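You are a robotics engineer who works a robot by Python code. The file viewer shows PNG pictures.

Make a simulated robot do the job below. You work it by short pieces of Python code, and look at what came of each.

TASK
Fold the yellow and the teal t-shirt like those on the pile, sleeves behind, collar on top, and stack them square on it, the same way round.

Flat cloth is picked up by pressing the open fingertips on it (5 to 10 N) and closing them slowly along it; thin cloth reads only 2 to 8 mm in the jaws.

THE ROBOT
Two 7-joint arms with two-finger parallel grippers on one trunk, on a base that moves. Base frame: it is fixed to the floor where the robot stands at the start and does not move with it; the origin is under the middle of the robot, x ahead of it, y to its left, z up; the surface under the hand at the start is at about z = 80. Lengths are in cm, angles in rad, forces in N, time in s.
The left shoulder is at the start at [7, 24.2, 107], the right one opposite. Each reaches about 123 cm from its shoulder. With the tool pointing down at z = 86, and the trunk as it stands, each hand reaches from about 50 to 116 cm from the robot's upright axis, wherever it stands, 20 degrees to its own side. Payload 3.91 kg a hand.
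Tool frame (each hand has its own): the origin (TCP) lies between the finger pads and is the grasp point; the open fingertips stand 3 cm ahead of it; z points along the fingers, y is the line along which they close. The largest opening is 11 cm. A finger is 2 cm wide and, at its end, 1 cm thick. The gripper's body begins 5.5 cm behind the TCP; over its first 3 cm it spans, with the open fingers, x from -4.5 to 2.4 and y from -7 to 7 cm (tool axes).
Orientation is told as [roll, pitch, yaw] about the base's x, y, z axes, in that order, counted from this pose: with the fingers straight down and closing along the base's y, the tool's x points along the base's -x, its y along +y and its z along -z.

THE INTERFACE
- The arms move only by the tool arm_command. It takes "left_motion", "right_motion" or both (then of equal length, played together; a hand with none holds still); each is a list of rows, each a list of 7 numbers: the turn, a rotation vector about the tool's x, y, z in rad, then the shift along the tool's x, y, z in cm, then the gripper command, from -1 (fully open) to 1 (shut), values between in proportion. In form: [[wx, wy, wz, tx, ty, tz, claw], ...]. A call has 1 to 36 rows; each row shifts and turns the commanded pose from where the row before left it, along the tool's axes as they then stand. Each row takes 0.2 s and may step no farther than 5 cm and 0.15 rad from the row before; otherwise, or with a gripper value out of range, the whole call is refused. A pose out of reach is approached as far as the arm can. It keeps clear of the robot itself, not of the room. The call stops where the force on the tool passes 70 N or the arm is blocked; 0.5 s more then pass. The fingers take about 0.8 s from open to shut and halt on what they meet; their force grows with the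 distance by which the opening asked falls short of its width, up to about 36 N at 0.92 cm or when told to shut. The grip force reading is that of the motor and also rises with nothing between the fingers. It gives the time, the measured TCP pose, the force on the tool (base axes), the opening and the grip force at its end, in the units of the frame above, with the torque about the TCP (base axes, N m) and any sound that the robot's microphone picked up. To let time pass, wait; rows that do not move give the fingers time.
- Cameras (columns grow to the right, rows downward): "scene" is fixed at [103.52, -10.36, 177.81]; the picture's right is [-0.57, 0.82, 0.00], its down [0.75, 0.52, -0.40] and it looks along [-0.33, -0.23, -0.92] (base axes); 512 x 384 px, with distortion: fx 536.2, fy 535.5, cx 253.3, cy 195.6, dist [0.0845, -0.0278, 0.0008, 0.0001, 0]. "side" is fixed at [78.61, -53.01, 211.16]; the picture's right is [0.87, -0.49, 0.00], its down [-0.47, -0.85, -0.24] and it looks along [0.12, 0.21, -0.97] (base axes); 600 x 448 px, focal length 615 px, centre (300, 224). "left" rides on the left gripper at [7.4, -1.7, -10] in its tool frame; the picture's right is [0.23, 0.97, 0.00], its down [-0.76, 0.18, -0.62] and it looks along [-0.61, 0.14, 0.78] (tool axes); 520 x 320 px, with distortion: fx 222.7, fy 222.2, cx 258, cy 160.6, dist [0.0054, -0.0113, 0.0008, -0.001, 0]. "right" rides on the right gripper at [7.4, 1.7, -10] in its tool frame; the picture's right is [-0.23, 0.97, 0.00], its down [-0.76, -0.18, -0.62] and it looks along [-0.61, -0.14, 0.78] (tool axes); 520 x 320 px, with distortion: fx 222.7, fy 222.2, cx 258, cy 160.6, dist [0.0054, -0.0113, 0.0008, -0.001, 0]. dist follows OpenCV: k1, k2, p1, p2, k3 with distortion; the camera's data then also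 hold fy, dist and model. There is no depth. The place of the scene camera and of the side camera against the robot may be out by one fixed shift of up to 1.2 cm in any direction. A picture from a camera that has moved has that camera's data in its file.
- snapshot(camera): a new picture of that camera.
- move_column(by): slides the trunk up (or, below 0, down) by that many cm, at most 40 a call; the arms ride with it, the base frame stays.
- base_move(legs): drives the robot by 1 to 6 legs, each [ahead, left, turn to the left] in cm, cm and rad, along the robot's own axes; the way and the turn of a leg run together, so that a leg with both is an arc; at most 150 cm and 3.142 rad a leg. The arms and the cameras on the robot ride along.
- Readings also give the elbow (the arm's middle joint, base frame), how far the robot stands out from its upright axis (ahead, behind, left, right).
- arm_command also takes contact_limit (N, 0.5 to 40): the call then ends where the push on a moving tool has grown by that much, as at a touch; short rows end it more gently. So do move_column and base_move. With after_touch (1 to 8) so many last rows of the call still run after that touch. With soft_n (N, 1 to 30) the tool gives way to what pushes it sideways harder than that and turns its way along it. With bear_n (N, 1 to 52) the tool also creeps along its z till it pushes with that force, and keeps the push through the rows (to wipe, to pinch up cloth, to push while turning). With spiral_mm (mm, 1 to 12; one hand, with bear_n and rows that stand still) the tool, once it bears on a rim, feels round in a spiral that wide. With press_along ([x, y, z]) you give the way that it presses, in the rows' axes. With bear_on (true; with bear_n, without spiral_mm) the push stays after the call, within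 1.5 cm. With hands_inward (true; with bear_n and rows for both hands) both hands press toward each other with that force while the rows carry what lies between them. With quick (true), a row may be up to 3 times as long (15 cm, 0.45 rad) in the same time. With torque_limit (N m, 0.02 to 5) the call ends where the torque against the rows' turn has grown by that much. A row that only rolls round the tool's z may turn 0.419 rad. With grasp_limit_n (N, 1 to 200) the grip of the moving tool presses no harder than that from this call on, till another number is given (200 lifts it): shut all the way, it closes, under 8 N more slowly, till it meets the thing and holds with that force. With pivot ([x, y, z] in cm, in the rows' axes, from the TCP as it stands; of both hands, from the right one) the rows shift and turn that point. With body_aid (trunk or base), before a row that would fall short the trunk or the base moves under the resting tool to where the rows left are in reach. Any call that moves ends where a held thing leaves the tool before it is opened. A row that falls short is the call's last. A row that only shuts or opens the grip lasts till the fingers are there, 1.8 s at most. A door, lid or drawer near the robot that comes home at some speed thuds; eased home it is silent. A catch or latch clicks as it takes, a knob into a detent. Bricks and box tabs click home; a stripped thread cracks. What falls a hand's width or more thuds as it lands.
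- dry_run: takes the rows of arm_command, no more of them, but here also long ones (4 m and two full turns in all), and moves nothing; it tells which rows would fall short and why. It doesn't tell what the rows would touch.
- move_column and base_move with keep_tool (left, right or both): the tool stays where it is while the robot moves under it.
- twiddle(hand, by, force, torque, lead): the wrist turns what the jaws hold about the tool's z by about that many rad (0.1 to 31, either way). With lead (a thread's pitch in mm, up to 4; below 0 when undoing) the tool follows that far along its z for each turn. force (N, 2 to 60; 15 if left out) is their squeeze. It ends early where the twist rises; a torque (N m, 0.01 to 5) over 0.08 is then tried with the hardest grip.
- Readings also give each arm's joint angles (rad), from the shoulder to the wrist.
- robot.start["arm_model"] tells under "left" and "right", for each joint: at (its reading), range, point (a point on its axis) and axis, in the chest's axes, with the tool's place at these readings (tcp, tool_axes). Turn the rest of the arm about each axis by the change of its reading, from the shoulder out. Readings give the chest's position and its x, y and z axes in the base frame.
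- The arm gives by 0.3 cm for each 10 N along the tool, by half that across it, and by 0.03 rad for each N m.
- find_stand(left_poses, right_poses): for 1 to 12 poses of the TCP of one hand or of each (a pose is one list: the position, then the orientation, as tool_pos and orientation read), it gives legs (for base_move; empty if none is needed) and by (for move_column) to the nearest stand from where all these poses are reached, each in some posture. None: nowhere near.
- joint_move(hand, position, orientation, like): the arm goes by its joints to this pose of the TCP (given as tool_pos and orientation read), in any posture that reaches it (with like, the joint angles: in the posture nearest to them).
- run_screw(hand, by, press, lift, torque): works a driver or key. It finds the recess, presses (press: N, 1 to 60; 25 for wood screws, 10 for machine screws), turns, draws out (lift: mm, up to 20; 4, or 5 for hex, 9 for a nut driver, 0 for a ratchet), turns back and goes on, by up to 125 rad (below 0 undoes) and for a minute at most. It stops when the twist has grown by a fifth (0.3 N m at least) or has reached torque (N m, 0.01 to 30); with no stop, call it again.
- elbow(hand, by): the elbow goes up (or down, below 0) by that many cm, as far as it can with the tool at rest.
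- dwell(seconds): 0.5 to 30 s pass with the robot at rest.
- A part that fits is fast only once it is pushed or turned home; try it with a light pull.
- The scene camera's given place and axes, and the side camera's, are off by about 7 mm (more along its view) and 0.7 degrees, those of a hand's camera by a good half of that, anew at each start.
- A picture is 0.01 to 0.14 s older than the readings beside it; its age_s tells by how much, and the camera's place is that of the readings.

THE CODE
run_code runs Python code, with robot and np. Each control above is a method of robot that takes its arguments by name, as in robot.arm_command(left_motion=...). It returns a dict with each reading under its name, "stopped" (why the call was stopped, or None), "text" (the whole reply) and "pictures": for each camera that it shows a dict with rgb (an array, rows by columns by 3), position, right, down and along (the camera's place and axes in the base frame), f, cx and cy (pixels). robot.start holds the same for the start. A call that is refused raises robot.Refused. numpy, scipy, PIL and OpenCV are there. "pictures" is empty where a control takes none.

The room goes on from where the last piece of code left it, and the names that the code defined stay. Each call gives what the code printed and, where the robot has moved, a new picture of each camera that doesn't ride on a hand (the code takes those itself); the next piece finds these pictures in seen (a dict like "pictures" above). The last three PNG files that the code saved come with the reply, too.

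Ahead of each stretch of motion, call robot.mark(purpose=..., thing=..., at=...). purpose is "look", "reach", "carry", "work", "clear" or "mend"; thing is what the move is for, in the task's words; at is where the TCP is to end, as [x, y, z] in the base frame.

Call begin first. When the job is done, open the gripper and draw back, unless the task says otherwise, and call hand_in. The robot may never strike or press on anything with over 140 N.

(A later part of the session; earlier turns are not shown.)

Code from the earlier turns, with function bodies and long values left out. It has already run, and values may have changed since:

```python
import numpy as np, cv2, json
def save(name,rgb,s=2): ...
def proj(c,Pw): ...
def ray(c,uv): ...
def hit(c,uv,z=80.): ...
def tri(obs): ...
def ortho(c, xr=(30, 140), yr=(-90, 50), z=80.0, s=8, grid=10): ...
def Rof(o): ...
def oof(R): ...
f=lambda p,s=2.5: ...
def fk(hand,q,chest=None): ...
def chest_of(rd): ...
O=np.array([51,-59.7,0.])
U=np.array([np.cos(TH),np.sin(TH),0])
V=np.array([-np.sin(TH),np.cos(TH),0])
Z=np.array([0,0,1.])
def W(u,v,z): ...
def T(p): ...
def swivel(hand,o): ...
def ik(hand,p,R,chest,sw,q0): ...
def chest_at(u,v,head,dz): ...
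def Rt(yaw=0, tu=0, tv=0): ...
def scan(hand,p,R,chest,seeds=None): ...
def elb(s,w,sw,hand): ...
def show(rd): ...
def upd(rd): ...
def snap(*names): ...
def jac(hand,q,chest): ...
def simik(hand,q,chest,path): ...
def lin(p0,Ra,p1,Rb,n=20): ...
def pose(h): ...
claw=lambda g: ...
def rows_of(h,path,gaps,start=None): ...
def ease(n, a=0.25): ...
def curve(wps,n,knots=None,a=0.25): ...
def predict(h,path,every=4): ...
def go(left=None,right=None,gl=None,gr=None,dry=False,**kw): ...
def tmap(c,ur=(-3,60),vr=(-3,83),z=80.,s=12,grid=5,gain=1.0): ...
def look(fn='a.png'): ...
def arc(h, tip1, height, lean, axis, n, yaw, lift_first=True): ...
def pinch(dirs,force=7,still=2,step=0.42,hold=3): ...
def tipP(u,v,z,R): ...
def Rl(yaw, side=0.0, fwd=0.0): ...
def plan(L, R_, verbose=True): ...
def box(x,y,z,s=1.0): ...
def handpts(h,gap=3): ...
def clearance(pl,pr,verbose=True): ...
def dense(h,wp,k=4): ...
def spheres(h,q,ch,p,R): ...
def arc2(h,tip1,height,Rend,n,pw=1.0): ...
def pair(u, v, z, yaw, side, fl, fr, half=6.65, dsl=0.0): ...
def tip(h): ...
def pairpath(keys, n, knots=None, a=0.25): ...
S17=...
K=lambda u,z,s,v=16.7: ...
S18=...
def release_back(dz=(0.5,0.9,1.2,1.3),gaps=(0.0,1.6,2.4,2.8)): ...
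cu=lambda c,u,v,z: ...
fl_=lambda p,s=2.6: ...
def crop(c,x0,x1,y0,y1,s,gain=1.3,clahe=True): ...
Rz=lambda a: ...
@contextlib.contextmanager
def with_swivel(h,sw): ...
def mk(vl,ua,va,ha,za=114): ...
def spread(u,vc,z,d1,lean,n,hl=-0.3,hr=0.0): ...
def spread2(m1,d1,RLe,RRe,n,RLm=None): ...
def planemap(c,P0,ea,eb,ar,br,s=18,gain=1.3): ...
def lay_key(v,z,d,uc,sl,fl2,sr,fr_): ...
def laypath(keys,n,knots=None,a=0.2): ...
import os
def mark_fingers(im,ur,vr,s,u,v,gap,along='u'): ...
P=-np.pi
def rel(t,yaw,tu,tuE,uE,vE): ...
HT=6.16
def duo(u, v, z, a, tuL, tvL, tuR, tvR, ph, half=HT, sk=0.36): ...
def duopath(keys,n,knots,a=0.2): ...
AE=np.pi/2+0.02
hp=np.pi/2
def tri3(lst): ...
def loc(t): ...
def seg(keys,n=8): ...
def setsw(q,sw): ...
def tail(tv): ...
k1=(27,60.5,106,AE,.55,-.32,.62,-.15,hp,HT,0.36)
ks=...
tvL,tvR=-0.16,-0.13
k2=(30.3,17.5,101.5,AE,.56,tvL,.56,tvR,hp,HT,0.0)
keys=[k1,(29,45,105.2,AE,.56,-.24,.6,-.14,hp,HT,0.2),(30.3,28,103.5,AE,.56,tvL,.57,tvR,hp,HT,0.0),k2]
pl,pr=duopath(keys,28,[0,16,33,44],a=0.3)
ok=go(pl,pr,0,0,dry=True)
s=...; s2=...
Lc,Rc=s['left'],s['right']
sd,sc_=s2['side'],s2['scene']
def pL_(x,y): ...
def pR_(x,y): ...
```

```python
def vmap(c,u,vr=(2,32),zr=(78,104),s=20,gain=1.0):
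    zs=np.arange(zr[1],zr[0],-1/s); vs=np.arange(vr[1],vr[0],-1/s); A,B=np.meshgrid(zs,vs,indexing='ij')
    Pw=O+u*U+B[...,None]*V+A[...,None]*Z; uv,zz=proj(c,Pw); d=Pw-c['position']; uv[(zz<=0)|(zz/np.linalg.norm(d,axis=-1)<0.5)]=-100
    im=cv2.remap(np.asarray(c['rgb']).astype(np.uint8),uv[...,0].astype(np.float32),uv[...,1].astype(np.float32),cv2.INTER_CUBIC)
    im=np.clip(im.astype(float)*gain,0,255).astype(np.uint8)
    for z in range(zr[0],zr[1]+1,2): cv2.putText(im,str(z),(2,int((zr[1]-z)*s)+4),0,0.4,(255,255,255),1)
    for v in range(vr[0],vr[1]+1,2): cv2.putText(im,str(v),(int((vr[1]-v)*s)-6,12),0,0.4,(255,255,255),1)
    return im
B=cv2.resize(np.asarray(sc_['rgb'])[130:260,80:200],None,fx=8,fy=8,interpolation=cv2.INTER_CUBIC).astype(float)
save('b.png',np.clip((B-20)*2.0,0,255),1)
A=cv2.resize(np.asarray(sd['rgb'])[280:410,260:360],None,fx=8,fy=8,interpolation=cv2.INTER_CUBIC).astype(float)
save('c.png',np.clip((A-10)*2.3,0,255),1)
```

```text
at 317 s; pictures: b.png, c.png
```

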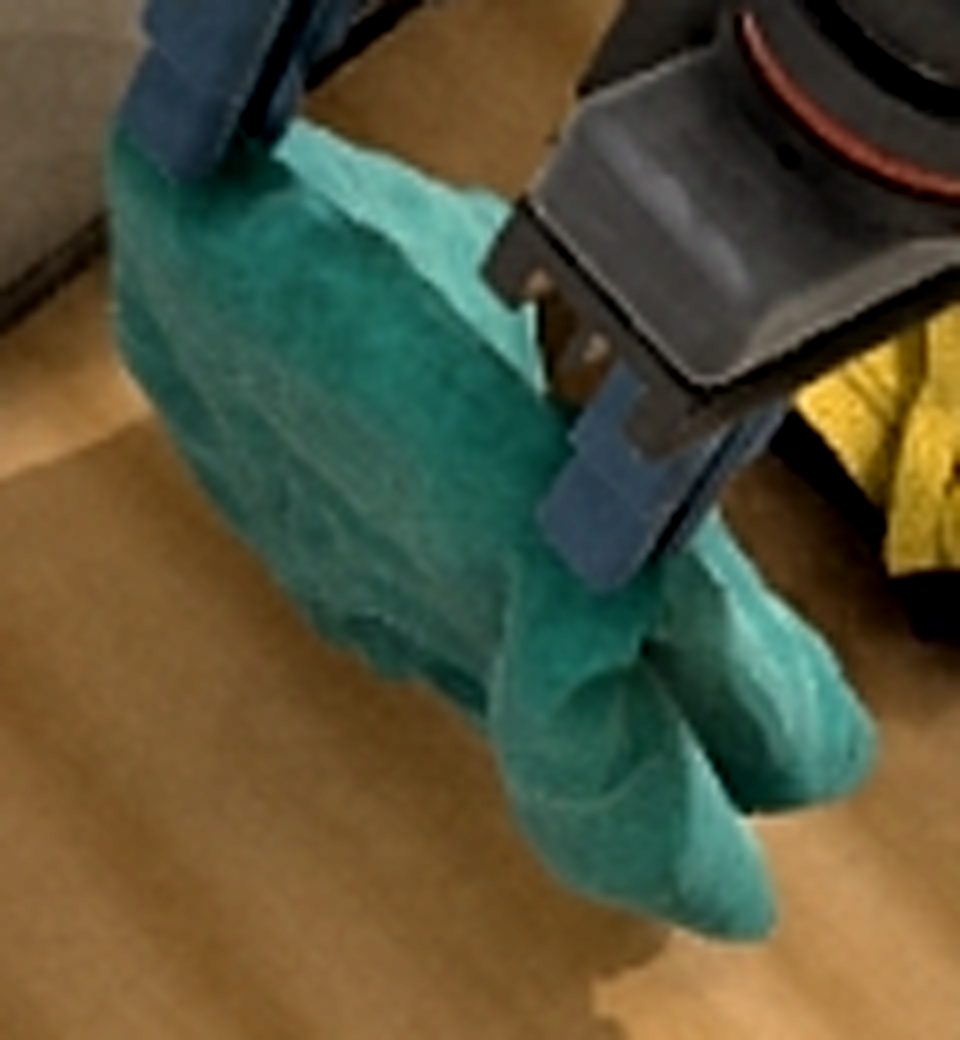

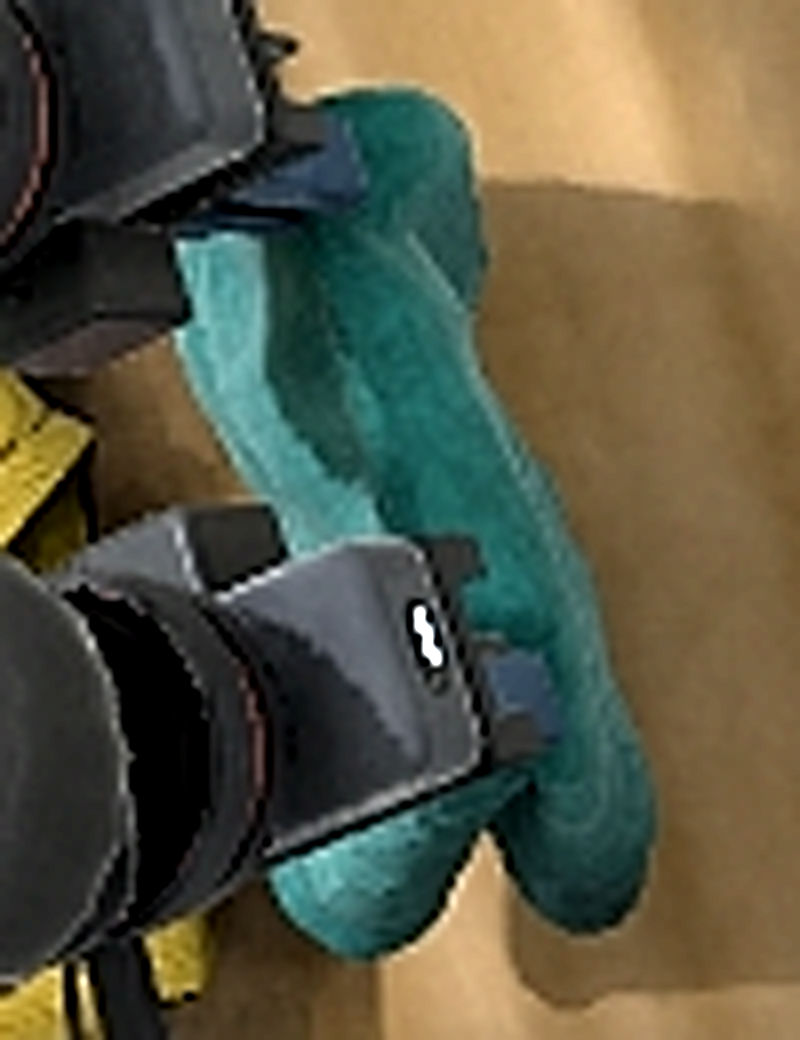

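```python
def hitz(c,px,z):
    d=np.array(ray(c,px),float).ravel(); p=np.array(c['position']); return T(p+d*(z-p[2])/d[2])
print('neck front',[hitz(sc_,(124.4,206.9),z).round(1) for z in (86,88)])
print('collar bit',[hitz(sc_,(129.4,214.4),z).round(1) for z in (82,84)])
print('left tube end',[hitz(sc_,(175,247),z).round(1) for z in (83,85)])
for k,v in list(globals().items()):
    if isinstance(v,dict):
        if 'rgb' in v: print(k,'pic',np.asarray(v['rgb']).shape,T(np.array(v['position'])).round())
        elif any(isinstance(x,dict) and 'rgb' in x for x in v.values()): print(k,{n:T(np.array(x['position'])).round().tolist() for n,x in v.items() if isinstance(x,dict) and 'rgb' in x})
print(sorted(os.listdir('.'))[:60])
```

```text
neck front [array([33.1, 14.6, 86. ]), array([33.3, 15.6, 88. ])]
collar bit [array([33. , 14.6, 82. ]), array([33.2, 15.5, 84. ])]
left tube end [array([31.3, 26. , 83. ]), array([31.6, 26.7, 85. ])]
seen {'scene': [43.0, 58.0, 178.0], 'side': [26.0, 12.0, 211.0]}
S0 {'scene': [43.0, 58.0, 178.0], 'right': [10.0, 9.0, 122.0], 'left': [13.0, 81.0, 121.0], 'side': [26.0, 12.0, 211.0]}
sd pic (448, 600, 3) [ 26.  12. 211.]
S1 {'left': [13.0, 82.0, 121.0], 'right': [18.0, 15.0, 122.0], 'scene': [43.0, 58.0, 178.0], 'side': [26.0, 12.0, 211.0]}
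s {'left': [22.0, 33.0, 110.0], 'right': [22.0, 5.0, 112.0]}
S2 {'scene': [43.0, 58.0, 178.0]}
S3 {'scene': [43.0, 58.0, 178.0], 'side': [26.0, 12.0, 211.0]}
S4 {'left': [11.0, 81.0, 100.0], 'right': [5.0, 40.0, 100.0]}
S5 {'left': [12.0, 80.0, 93.0], 'right': [5.0, 39.0, 93.0]}
S6 {'left': [13.0, 80.0, 93.0], 'right': [6.0, 39.0, 93.0]}
S7 {'left': [24.0, 80.0, 93.0], 'right': [28.0, 39.0, 94.0]}
S8 {'left': [37.0, 80.0, 98.0], 'right': [43.0, 40.0, 98.0]}
S9 {'left': [37.0, 80.0, 93.0], 'right': [42.0, 40.0, 93.0]}
S10 {'left': [22.0, 80.0, 91.0], 'right': [19.0, 40.0, 93.0]}
S11 {'left': [9.0, 71.0, 97.0], 'right': [27.0, 74.0, 100.0]}
S12 {'left': [9.0, 70.0, 92.0], 'right': [27.0, 73.0, 95.0]}
S13 {'left': [9.0, 37.0, 94.0], 'right': [27.0, 34.0, 95.0]}
S14 {'left': [9.0, 54.0, 98.0], 'right': [27.0, 57.0, 101.0]}
S15 {'left': [10.0, 52.0, 92.0], 'right': [27.0, 55.0, 95.0]}
S16 {'left': [16.0, 59.0, 112.0], 'right': [18.0, 42.0, 117.0], 'scene': [43.0, 58.0, 178.0], 'side': [26.0, 12.0, 211.0]}
s_ {'scene': [43.0, 58.0, 178.0], 'side': [26.0, 12.0, 211.0]}
S17 {'left': [18.0, 34.0, 108.0], 'right': [19.0, 17.0, 113.0], 'scene': [43.0, 58.0, 178.0], 'side': [26.0, 12.0, 211.0]}
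S18 {'left': [-1.0, 34.0, 93.0], 'right': [-1.0, 17.0, 98.0], 'scene': [43.0, 58.0, 178.0], 'side': [26.0, 12.0, 211.0]}
S19 {'left': [-4.0, 34.0, 90.0], 'right': [-3.0, 17.0, 95.0]}
S20 {'left': [-8.0, 36.0, 101.0], 'right': [-8.0, 18.0, 106.0], 'scene': [43.0, 58.0, 178.0], 'side': [26.0, 12.0, 211.0]}
S21 {'left': [13.0, 82.0, 110.0], 'right': [41.0, 23.0, 104.0], 'scene': [43.0, 58.0, 178.0], 'side': [26.0, 12.0, 211.0]}
S22 {'right': [43.0, 23.0, 95.0]}
S23 {'right': [43.0, 23.0, 95.0]}
S24 {'left': [13.0, 82.0, 110.0], 'right': [39.0, 30.0, 120.0], 'scene': [43.0, 58.0, 178.0], 'side': [26.0, 12.0, 211.0]}
S25 {'left': [13.0, 82.0, 110.0], 'right': [27.0, 50.0, 143.0], 'scene': [43.0, 58.0, 178.0], 'side': [26.0, 12.0, 211.0]}
S26 {'left': [14.0, 55.0, 117.0], 'right': [32.0, 70.0, 142.0], 'scene': [43.0, 58.0, 178.0], 'side': [26.0, 12.0, 211.0]}
S27 {'left': [27.0, 58.0, 117.0], 'right': [32.0, 70.0, 142.0]}
S28 {'left': [28.0, 58.0, 117.0], 'right': [32.0, 70.0, 142.0]}
S29 {'left': [31.0, 86.0, 135.0], 'right': [29.0, 64.0, 138.0], 'scene': [43.0, 58.0, 178.0], 'side': [26.0, 12.0, 211.0]}
S30 {'left': [33.0, 77.0, 144.0], 'right': [11.0, 58.0, 116.0], 'scene': [43.0, 58.0, 178.0], 'side': [26.0, 12.0, 211.0]}
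S31 {'left': [28.0, 55.0, 145.0], 'right': [14.0, 62.0, 110.0], 'scene': [43.0, 58.0, 178.0], 'side': [26.0, 12.0, 211.0]}
S32 {'left': [28.0, 55.0, 145.0], 'right': [28.0, 59.0, 110.0]}
S33 {'left': [28.0, 55.0, 145.0], 'right': [28.0, 58.0, 110.0]}
S34 {'left': [46.0, 64.0, 136.0], 'right': [3.0, 65.0, 124.0], 'scene': [43.0, 58.0, 178.0], 'side': [26.0, 12.0, 211.0]}
avg pic (448, 600, 3) [ 26.  12. 211.]
S35 {'left': [47.0, 74.0, 134.0], 'side': [26.0, 12.0, 211.0]}
S36 {'left': [45.0, 53.0, 113.0], 'right': [3.0, 55.0, 108.0], 'scene': [43.0, 58.0, 178.0], 'side': [26.0, 12.0, 211.0]}
S37 {'left': [42.0, 36.0, 96.0], 'right': [7.0, 36.0, 94.0], 'scene': [43.0, 58.0, 178.0], 'side': [26.0, 12.0, 211.0]}
S38 {'left': [8.0, 70.0, 99.0], 'right': [17.0, 44.0, 99.0], 'scene': [43.0, 58.0, 178.0], 'side': [26.0, 12.0, 211.0]}
S39 {'left': [9.0, 70.0, 93.0], 'right': [17.0, 45.0, 93.0], 'side': [26.0, 12.0, 211.0]}
S40 {'left': [33.0, 70.0, 93.0], 'right': [24.0, 45.0, 94.0], 'side': [26.0, 12.0, 211.0]}
s2 {'side': [26.0, 12.0, 211.0], 'scene': [43.0, 58.0, 178.0]}
Lc pic (320, 520, 3) [ 22.  33. 110.]
Rc pic (320, 520, 3) [ 22.   5. 112.]
sc_ pic (384, 512, 3) [ 43.  58. 178.]
['.link', '.mark', '.new', '.shown', 'a.png', 'b.png', 'c.png', 'd.png', 'hands.png', 'now.json', 'o1.png', 'o2.png', 'o3.png', 'pics', 'printed.txt', 'scene.png', 'side.png']
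at 317 s; pictures: none, as the robot has not moved
```

```python
Yv=S17
save('a.png',np.vstack([Yv['left']['rgb'],Yv['right']['rgb']]),2)
A=cv2.resize(np.asarray(Yv['side']['rgb'])[290:448,160:340],None,fx=3.5,fy=3.5,interpolation=cv2.INTER_CUBIC)
B=cv2.resize(np.asarray(Yv['scene']['rgb'])[80:238,80:260],None,fx=3.5,fy=3.5,interpolation=cv2.INTER_CUBIC)
save('b.png',np.clip(np.hstack([A*1.4,B*1.1]),0,255),1)
save('c.png',np.hstack([tmap(Yv['side'],ur=(12,36),vr=(2,32),z=86,s=20,grid=2,gain=1.3),tmap(S18['side'],ur=(4,28),vr=(2,32),z=85,s=20,grid=2,gain=1.3)]),1)
```

```text
at 317 s; pictures: a.png, b.png, c.png
```

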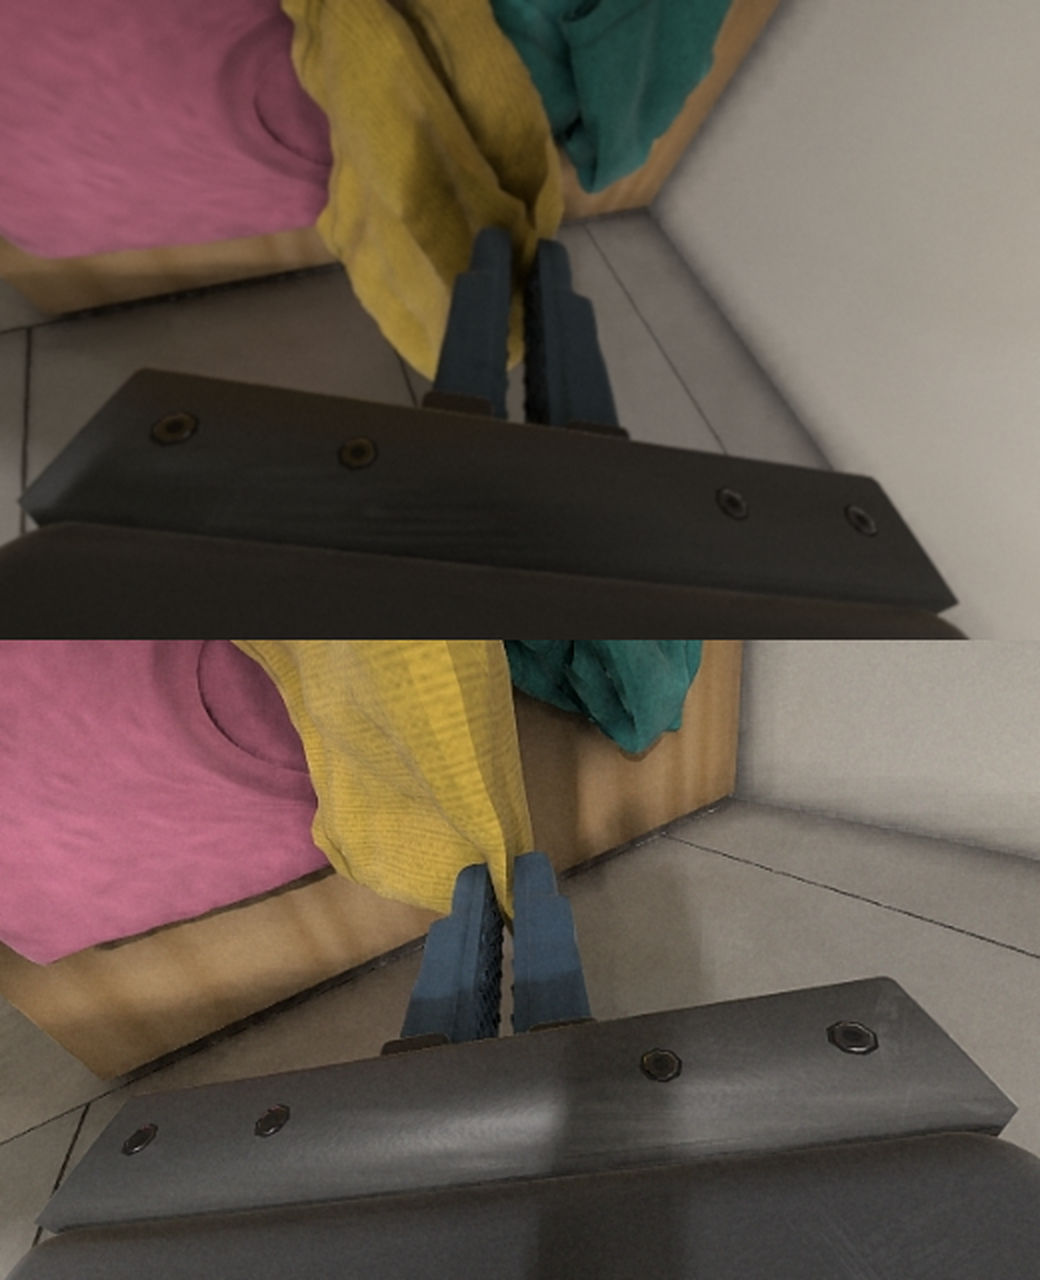

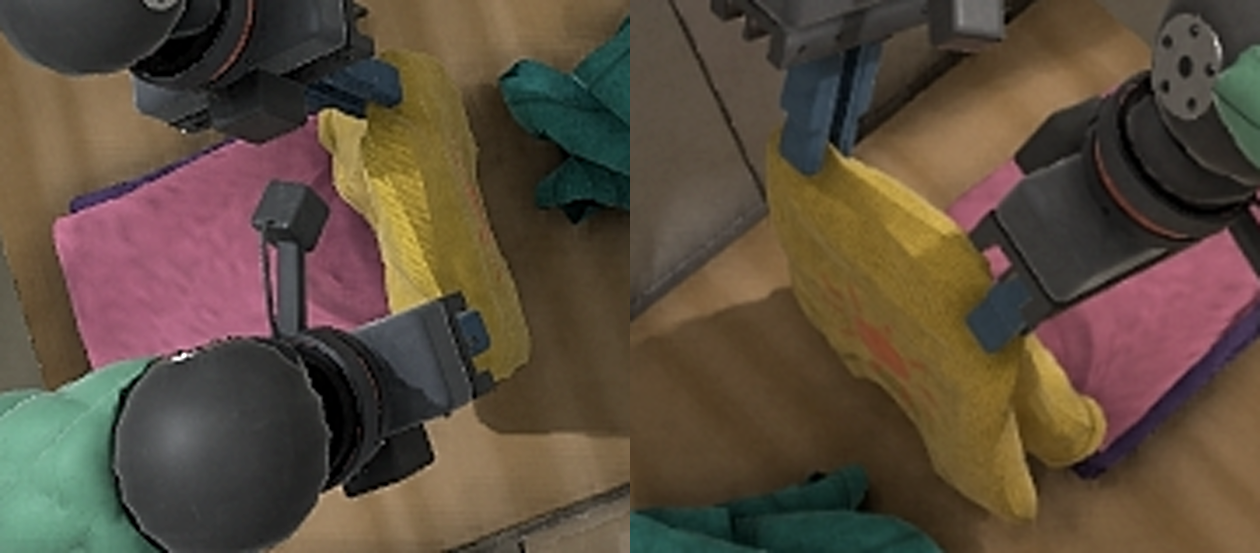

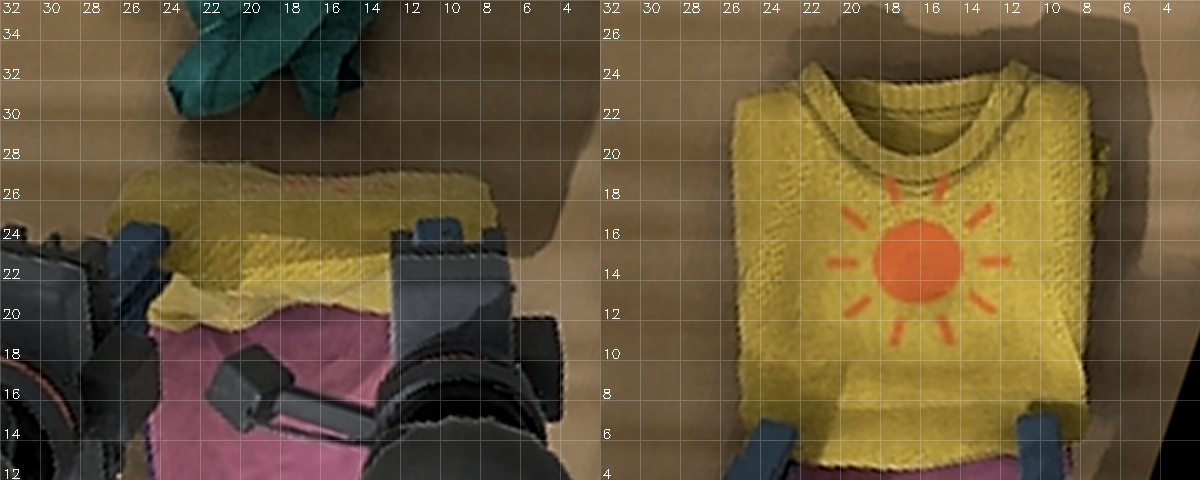

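```python
print('cam corner',[hitz(sd,(287,441),z).round(1) for z in (110,113,116)], 'model',T(handpts('right',0)@pose('right')[1].T+pose('right')[0])[:,1].min().round(1))
print('wall foot',hitz(sd,(310,444),80).round(1),hitz(sd,(400,408),80).round(1),hitz(Lc,(130,161),80).round(1),hitz(Lc,(50,172),80).round(1))
pi=np.pi
k2=(30.33,17.33,101.5,AE,.56,-0.16,.56,-0.13,hp,HT,0.0)
SK=-0.45
keys=[k2,(29.0,17.0,99.9,AE,.56,-.18,.56,-.13,hp,HT,SK),(24.5,16.7,99.5,AE,.56,-.2,.56,-.13,hp,HT,SK),(20,16.6,99.4,AE,.57,-.2,.57,-.135,hp+0.1,HT,SK),(16,16.5,98.5,AE,.6,-.2,.6,-.14,hp+.4,HT,SK),(11.7,16.45,95.8,AE,.65,-.2,.65,-.14,hp+.8,HT,SK),(8.6,16.4,92.3,AE,.7,-.2,.7,-.14,hp+1.1,HT,SK),(7.0,16.4,89.8,AE,.74,-.2,.74,-.14,hp+1.3,HT,SK)]
kn=[0,2.6,7,11.5,15.6,20.7,25.4,28.4]
pl,pr=duopath(keys,30,kn,a=0.18)
ok=go(pl,pr,0,0,dry=True); c=clearance(pl,pr)
print(T(pl[-1][0]+3*pl[-1][1][:,2]).round(1),T(pr[-1][0]+3*pr[-1][1][:,2]).round(1))
```

```text
cam corner [array([ 20.8,   2.7, 110. ]), array([ 21.,   3., 113.]), array([ 21.1,   3.2, 116. ])] model 2.5
wall foot [23.5 -2.  80. ] [43.2 -1.3 80. ] [23.7 -2.6 80. ] [12.8 -1.8 80. ]
left rows 30 max step 1.22 0.013
left elbow end [  2.  75. 112.] min v 75.0 min z 111.9 q end [ 0.89 -0.24 -1.79  1.52  0.15 -1.54  0.34] margin [1.87 0.16 0.77 0.97 2.33 0.47 2.66] err 0.0
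right rows 30 max step 1.22 0.013
right elbow end [-55.  25.  97.] min v 17.4 min z 96.1 q end [-0.42  0.3   0.48  2.13  0.48 -1.08 -1.82] margin [0.73 0.7  2.08 0.36 2.38 0.48 1.18] err 0.0
every row is in reach
clear: arms 3.4 (row 15), right wall 2.3 (row 29), back wall 25.7, above table 9.8
[ 6.4 22.6 89.9] [ 7.6 10.2 89.7]
at 317 s; pictures: scene, side
```

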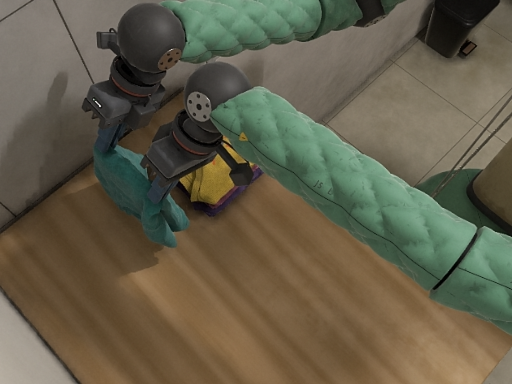

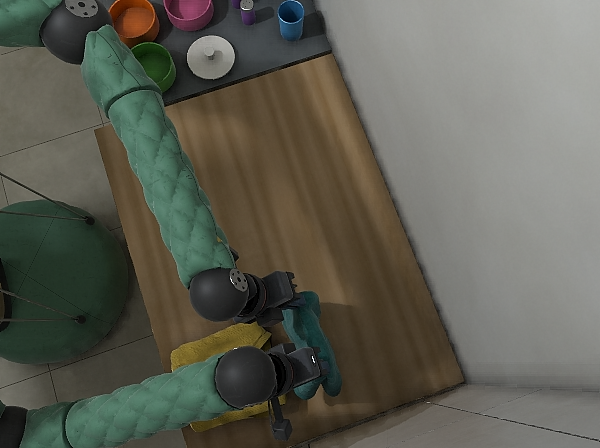

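```python
SK=-0.4; AE2=np.pi/2+0.005
k3=(18.0,16.55,99.0,AE2,.585,-.2,.585,-.135,hp+0.25,HT,SK)
keys=[k2,(29.0,17.0,99.9,AE,.56,-.18,.56,-.13,hp,HT,SK),(24.5,16.7,99.5,AE2,.56,-.2,.56,-.13,hp,HT,SK),k3]
pl,pr=duopath(keys,16,[0,2.6,7,13.5],a=0.25)
robot.mark(purpose='carry',thing='folded teal t-shirt onto the pile',at=list(map(float,pl[-1][0])))
rd=go(pl,pr,0,0)
s=look(); s2=snap('side','scene')
A=cv2.resize(np.asarray(s2['side']['rgb'])[290:448,160:340],None,fx=3.5,fy=3.5,interpolation=cv2.INTER_CUBIC)
B=cv2.resize(np.asarray(s2['scene']['rgb'])[80:238,100:280],None,fx=3.5,fy=3.5,interpolation=cv2.INTER_CUBIC)
save('b.png',np.clip(np.hstack([A*1.5,B*1.2]),0,255),1)
print(tip('left'),tip('right'))
```

```text
t 320.8 stopped None
  left uvz [ 16.22  23.23 101.83] ori [0.588, -0.187, -1.803] F [-1.9, -1.5, -2.5] gap 0.4 gF 36.1 elbow [  6.  77. 118.] q [ 1.02 -0.21 -1.58  1.47  0.41 -1.48  0.11]
  right uvz [ 16.5   10.83 101.25] ori [-0.581, 0.131, 1.353] F [-0.3, 0.8, -0.1] gap 0.59 gF 6.8 elbow [-40.  19.  96.] q [-0.12  0.44  0.37  2.09  0.43 -1.48 -1.67]
[17.86090729 22.67949121 99.37736178] [18.13093837 10.43900238 98.76374431]
at 321 s; pictures: scene, side, a.png, b.png
```

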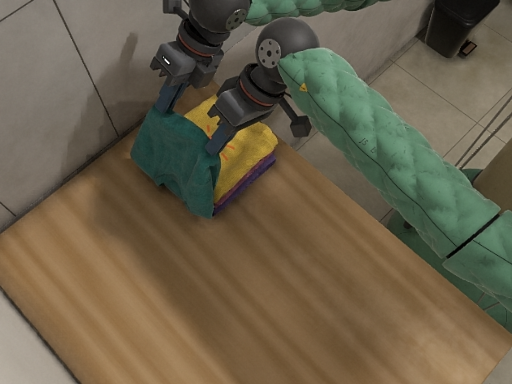

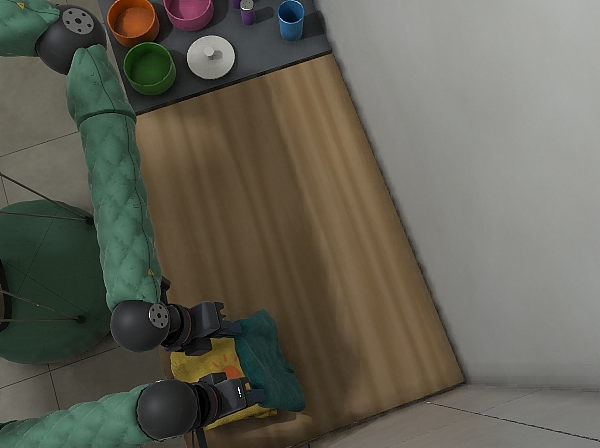

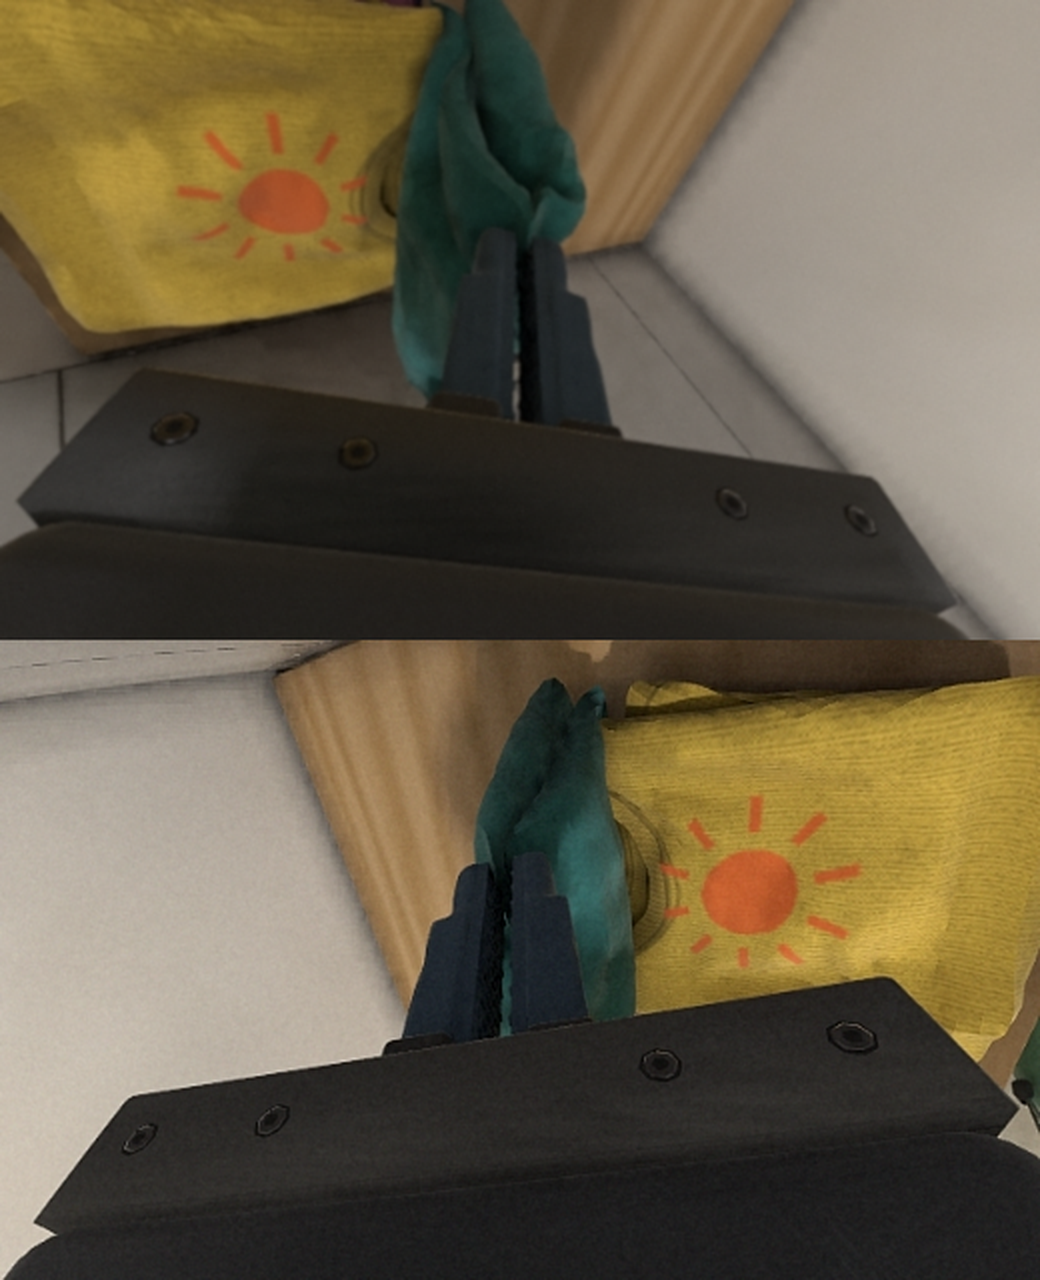

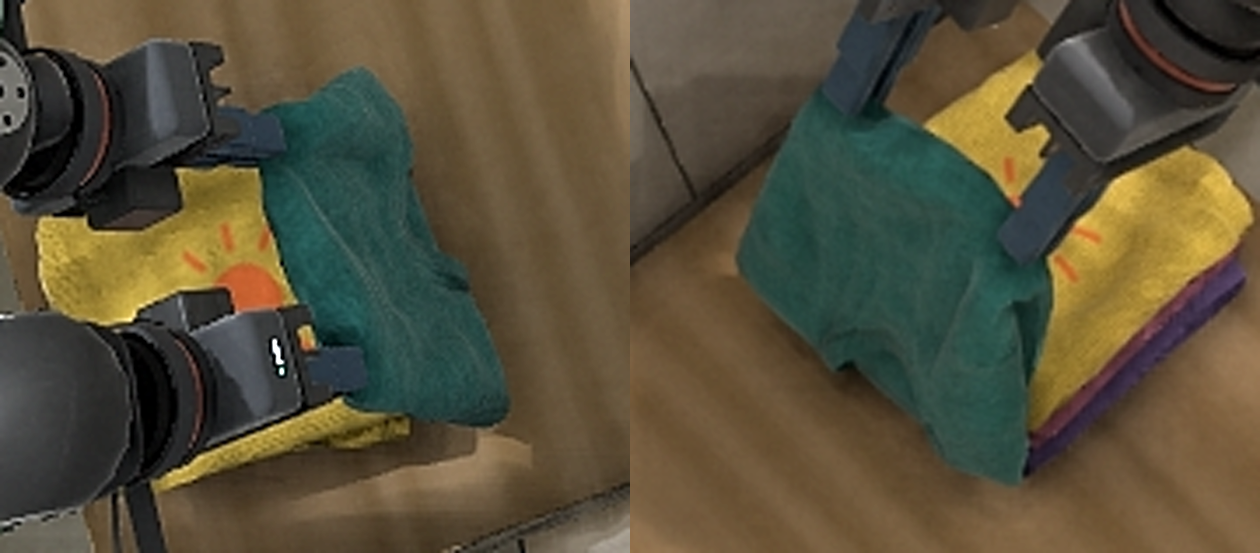

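```python
sd,sc_=s2['side'],s2['scene']
save('c.png',np.hstack([tmap(sd,ur=(10,34),vr=(2,32),z=84.5,s=20,grid=2,gain=1.7),tmap(sc_,ur=(10,34),vr=(2,32),z=84.5,s=20,grid=2,gain=1.4)]),1)
B=cv2.resize(np.asarray(sc_['rgb'])[95:225,120:240],None,fx=8,fy=8,interpolation=cv2.INTER_CUBIC).astype(float)
save('b.png',np.clip((B-15)*2.0,0,255),1)
print(tri3([(sd,(262.9,309.4)),(sc_,(211,218))]),tri3([(sd,(304,410)),(sc_,(130.5,155))]))
```

```text
(array([22.84143848, 26.50459635, 83.10973557]), [0.11, 0.11]) (array([24.52714811,  4.73141261, 81.67129747]), [0.02, 0.02])
at 321 s; pictures: c.png, b.png
```

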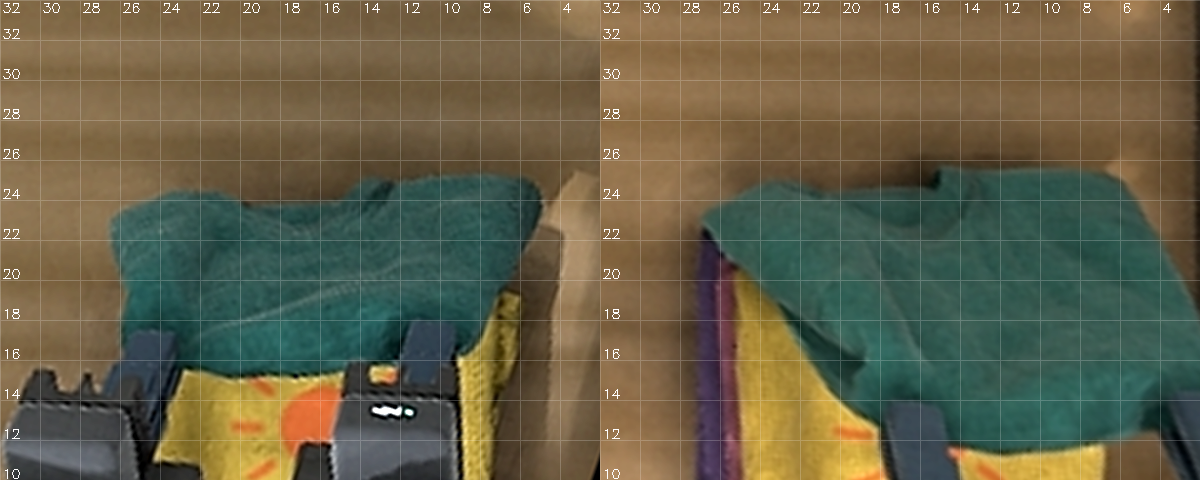

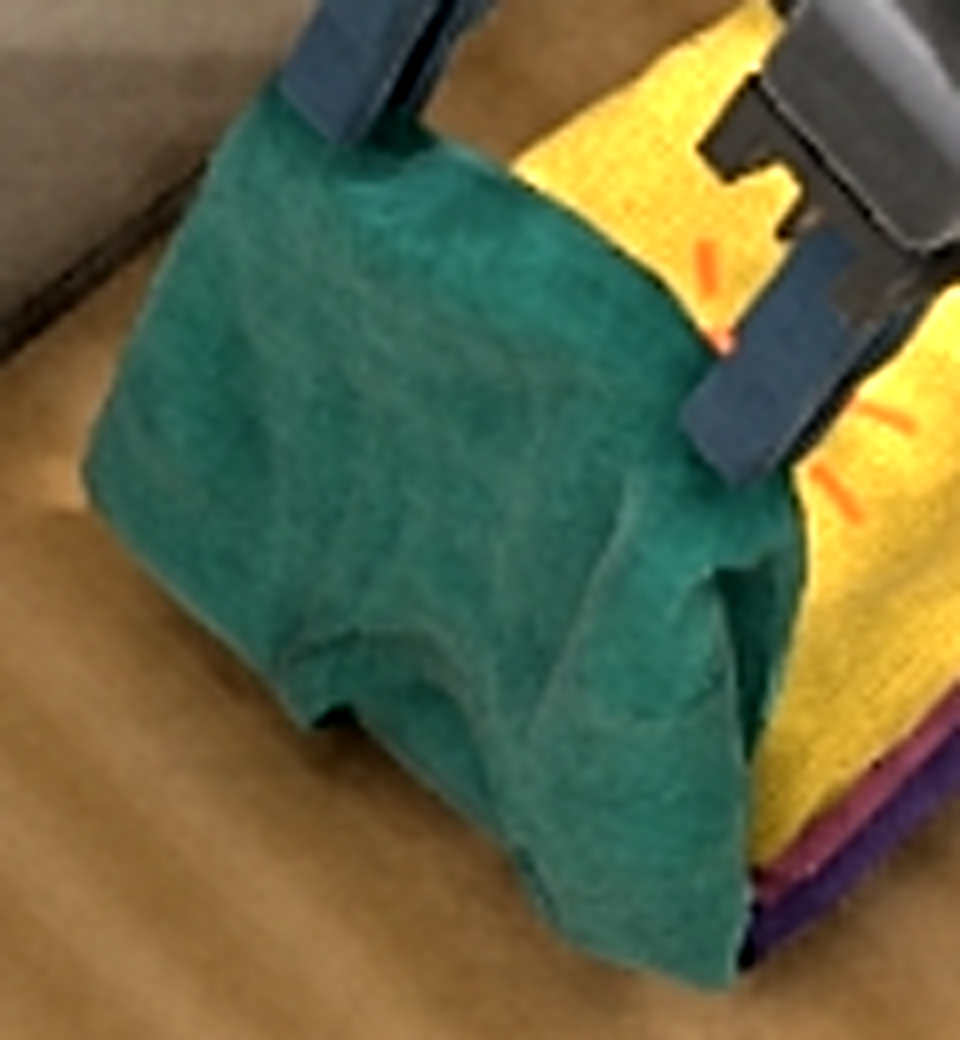

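```python
k4=(42,50,102,AE2,.6,-.35,.6,.45,hp,HT,SK)
keys=[k3,(24,17.5,101.3,AE2,.58,-.2,.58,-.135,hp,HT,SK),(31,23,102.8,AE2,.58,-.22,.58,-.1,hp,HT,SK),(38,37,102.8,AE2,.6,-.3,.6,.2,hp,HT,SK),k4]
pl,pr=duopath(keys,30,[0,7,16,31,45],a=0.22)
ok=go(pl,pr,0,0,dry=True); c=clearance(pl,pr); print(c[:,1].round(1))
```

```text
left rows 30 max step 1.97 0.011
left elbow end [  8. 108. 121.] min v 76.7 min z 117.7 q end [ 1.07  0.38 -1.39  1.62  0.64 -1.05 -0.24] margin [1.87 0.19 0.99 0.89 2.22 0.54 2.76] err 0.0
right rows 30 max step 1.9 0.043
right elbow end [-15.  37.  96.] min v 17.9 min z 95.8 q end [ 0.36  0.11  0.06  1.75  0.54 -1.5  -1.51] margin [1.04 0.51 2.2  0.43 2.33 0.44 1.33] err 0.0
every row is in reach
clear: arms 3.4 (row 0), right wall 2.6 (row 0), back wall 14.0, above table 9.6
[ 2.6  2.6  2.7  2.8  3.1  3.4  3.9  4.7  5.7  6.9  8.2  9.4 10.6 11.8
 13.1 14.2 15.4 16.5 17.7 18.9 20.1 21.4 22.6 23.9 25.2 26.3 27.3 28.1
 28.6 28.7]
at 321 s; pictures: scene, side
```

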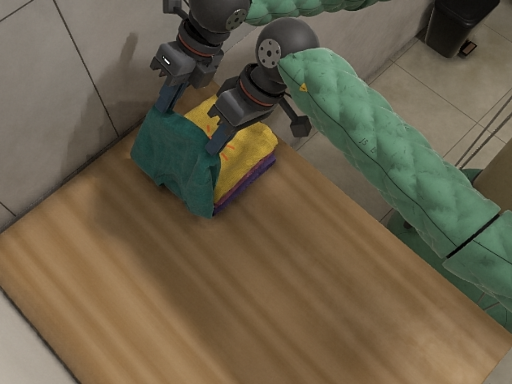

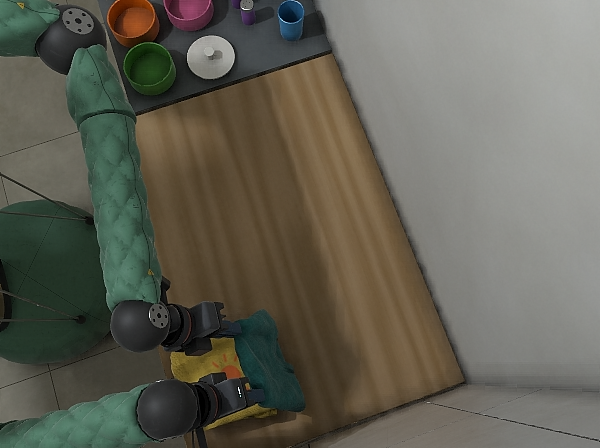

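```python
robot.mark(purpose='mend',thing='teal t-shirt, side folds rolled open',at=list(map(float,pl[-1][0])))
rd=go(pl,pr,0,0)
s=look(); s2=snap('side','scene'); sd,sc_=s2['side'],s2['scene']
save('c.png',np.hstack([tmap(sd,ur=(30,54),vr=(34,68),z=85.5,s=18,grid=2,gain=1.7),tmap(sc_,ur=(30,54),vr=(34,68),z=85.5,s=18,grid=2,gain=1.3)]),1)
print(tip('left'),tip('right'))
```

```text
t 328.2 stopped None
  left uvz [ 40.23  57.2  104.64] ori [0.621, -0.333, -1.854] F [-2.4, -1.8, -3.1] gap 0.4 gF 35.4 elbow [  8. 109. 121.] q [ 1.08  0.38 -1.4   1.64  0.63 -1.05 -0.23]
  right uvz [ 40.28  42.63 103.95] ori [-0.644, -0.421, 1.539] F [0.0, 0.3, -0.1] gap 0.59 gF 6.4 elbow [-16.  38.  96.] q [ 0.35  0.11  0.07  1.76  0.55 -1.5  -1.52]
[ 41.88420606  56.22332894 102.33414203] [ 41.9154333   43.86549813 101.76038613]
at 329 s; pictures: scene, side, a.png, c.png
```

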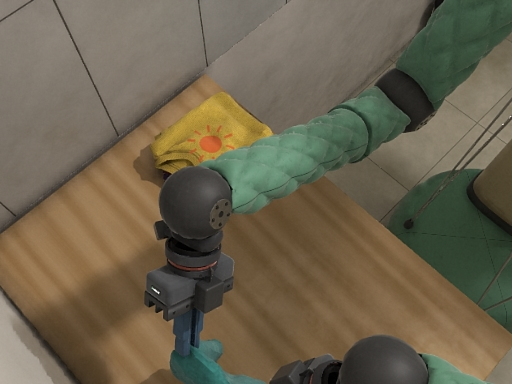

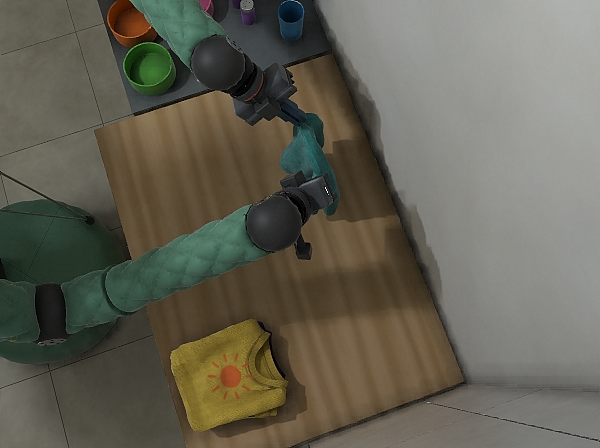

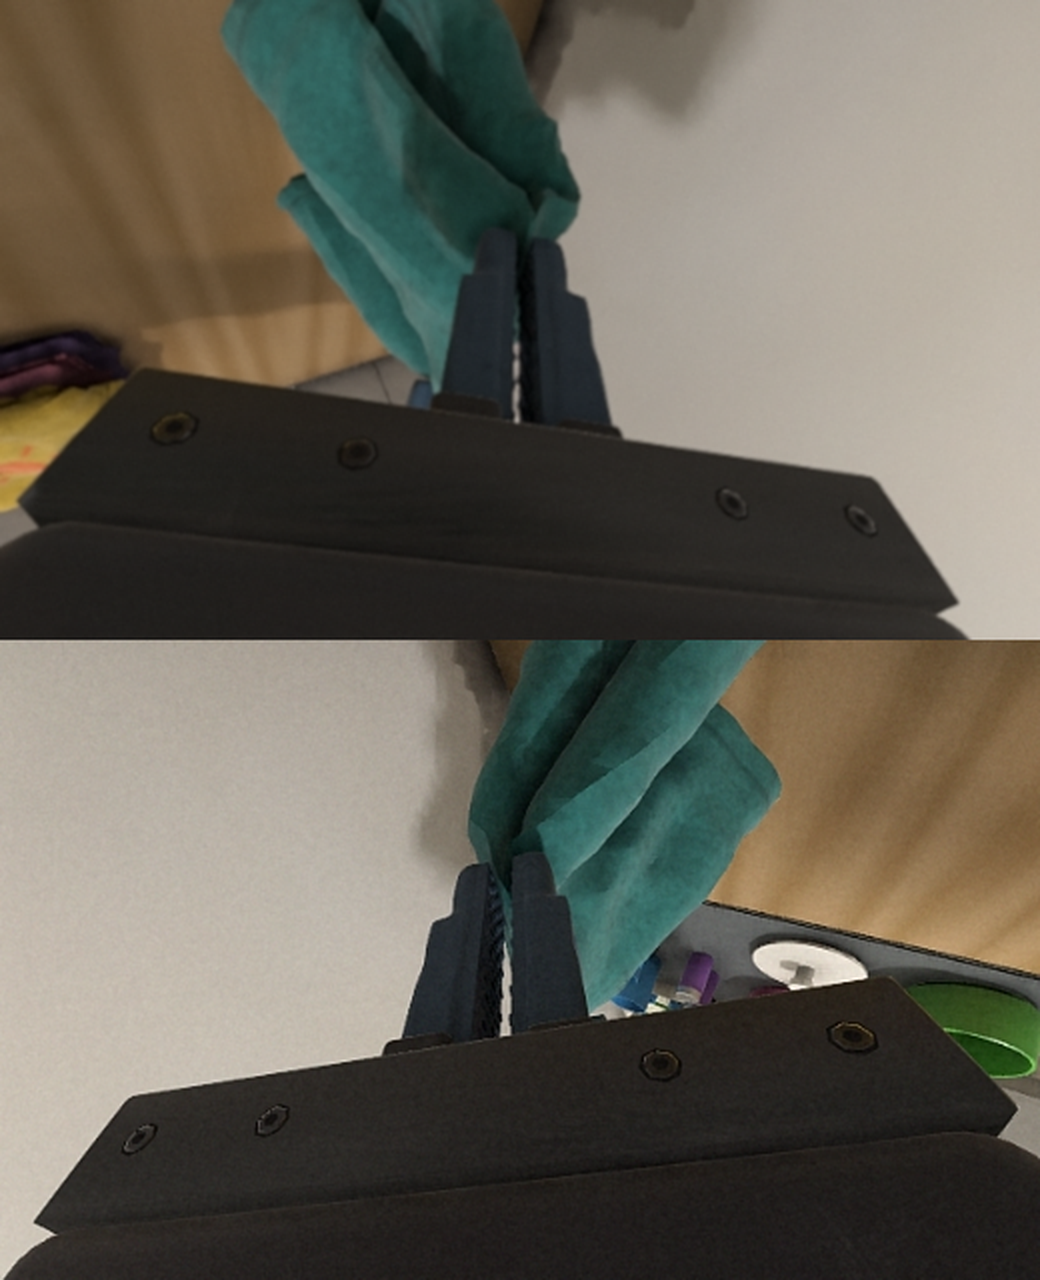

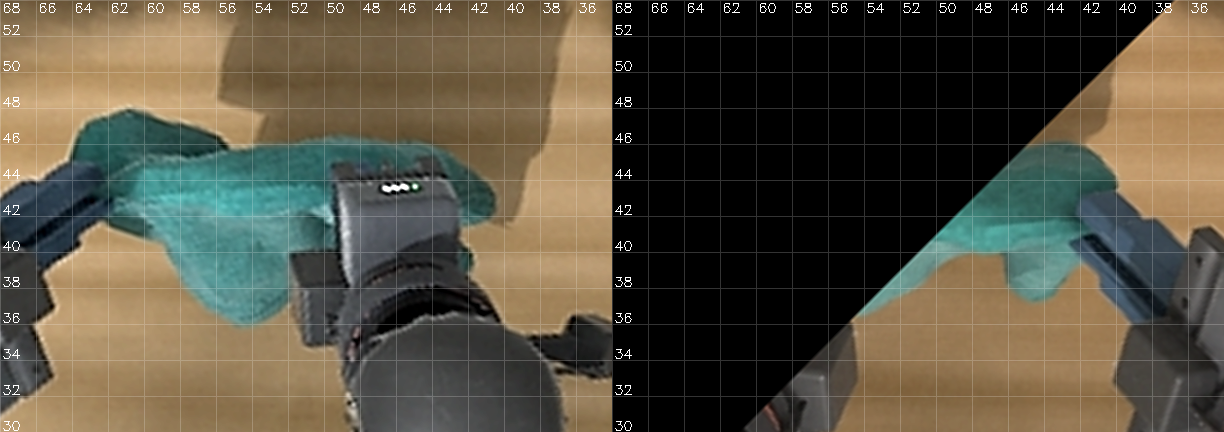

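```python
def kk(u,z,sg,ph,v=50,tl_=-.38,tr_=.52,sk=SK): return (u,v,z,AE2,sg,tl_,sg,tr_,ph,HT,sk)
keys=[k4,kk(42.3,99,.7,hp,tr_=.49),kk(40,96.7,.75,hp),kk(33,95.6,.75,hp+.1),kk(26.5,93.6,.75,hp+.5),kk(21,89.6,.72,hp+.95),kk(17.6,85.4,.65,hp+1.3),kk(16.2,82.6,.6,np.pi)]
pl,pr=duopath(keys,32,[0,3,6.3,13.4,20.2,27,32.4,35.5],a=0.16)
ok=go(pl,pr,0,0,dry=True); c=clearance(pl,pr)
pts=np.vstack([T(handpts('right',0)@R.T+p) for p,R in pr]); m=(pts[:,1]<28)&(pts[:,0]<26); print('over pile min z',pts[m,2].min() if m.any() else None,'min v',pts[:,1].min())
plan([pl[10],pl[-1],tipP(16,56,82,Rt(P+AE2,0.3,-0.45))],[pr[10],pr[-1],tipP(15,44,81,Rt(AE2,0.18,-0.35))])
```

```text
left rows 32 max step 1.46 0.034
left elbow end [ -5. 113. 107.] min v 108.7 min z 106.9 q end [ 0.7   0.46 -1.53  1.9   0.11 -1.09  0.07] margin [1.85 0.78 1.03 0.57 2.23 0.87 2.77] err 0.0
right rows 32 max step 1.47 0.034
right elbow end [-45.  39.  91.] min v 37.4 min z 90.8 q end [-0.21  0.07  0.15  2.    0.68 -1.25 -1.71] margin [0.94 0.46 2.41 0.47 2.18 0.51 1.29] err 0.0
every row is in reach
clear: arms 8.7 (row 17), right wall 28.1 (row 31), back wall 14.1, above table 3.7
over pile min z 87.52051429226938 min v 27.36763399332019
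  left 1 [ 0.93  0.42 -1.43  1.76  0.28 -1.03 -0.05] [  3. 111. 115.] 0.0
  left 2 [ 0.71  0.46 -1.54  1.9   0.11 -1.09  0.07] [ -5. 113. 107.] 0.0
  left 3 [ 0.79  0.47 -1.53  1.84  0.56 -0.97 -0.07] [ -2. 113. 110.] 0.0
  right 1 [ 0.13  0.07  0.13  1.87  0.63 -1.29 -1.63] [-26.  39.  92.] 0.0
  right 2 [-0.21  0.07  0.15  2.    0.68 -1.25 -1.71] [-45.  39.  91.] 0.0
  right 3 [-0.06  0.08 -0.21  1.95 -0.32 -1.77 -1.43] [-37.  40.  91.] 0.0
every row is in reach
at 329 s; pictures: scene, side
```

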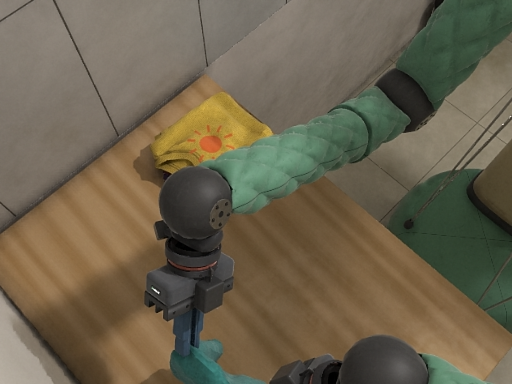

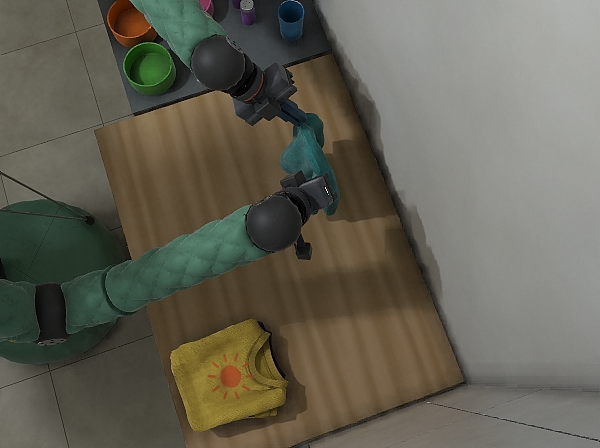

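```python
k5=kk(26.5,93.4,.75,hp+.5,52)
keys=[k4,kk(42.3,99.2,.7,hp,51.7,tr_=.49),kk(40,96.7,.75,hp,52),kk(33,95.6,.75,hp+.1,52),k5]
pl,pr=duopath(keys,20,[0,3.4,6.8,13.9,20.7],a=0.2)
robot.mark(purpose='mend',thing='teal t-shirt, lay down to grip anew',at=list(map(float,pl[-1][0])))
rd=go(pl,pr,0,0)
s=look(); s2=snap('side','scene'); sd,sc_=s2['side'],s2['scene']
save('c.png',np.hstack([tmap(sd,ur=(18,44),vr=(36,68),z=81.5,s=19,grid=2,gain=1.7),tmap(sc_,ur=(18,44),vr=(36,68),z=81.5,s=19,grid=2,gain=1.3)]),1)
print(tip('left'),tip('right'))
```

```text
t 333.2 stopped None
  left uvz [24.23 59.1  95.72] ori [0.789, -0.347, -1.887] F [-2.8, -2.1, -3.7] gap 0.4 gF 36.5 elbow [ -1. 114. 112.] q [ 0.83  0.48 -1.45  1.91  0.13 -1.1   0.02]
  right uvz [24.78 44.52 94.85] ori [-0.819, -0.464, 1.602] F [0.3, 0.4, 0.2] gap 0.59 gF 6.2 elbow [-35.  40.  91.] q [-0.03  0.05  0.12  2.    0.63 -1.24 -1.65]
[26.24194642 58.10159791 93.73231451] [26.73121419 45.8716381  93.01777045]
at 333 s; pictures: scene, side, a.png, c.png
```

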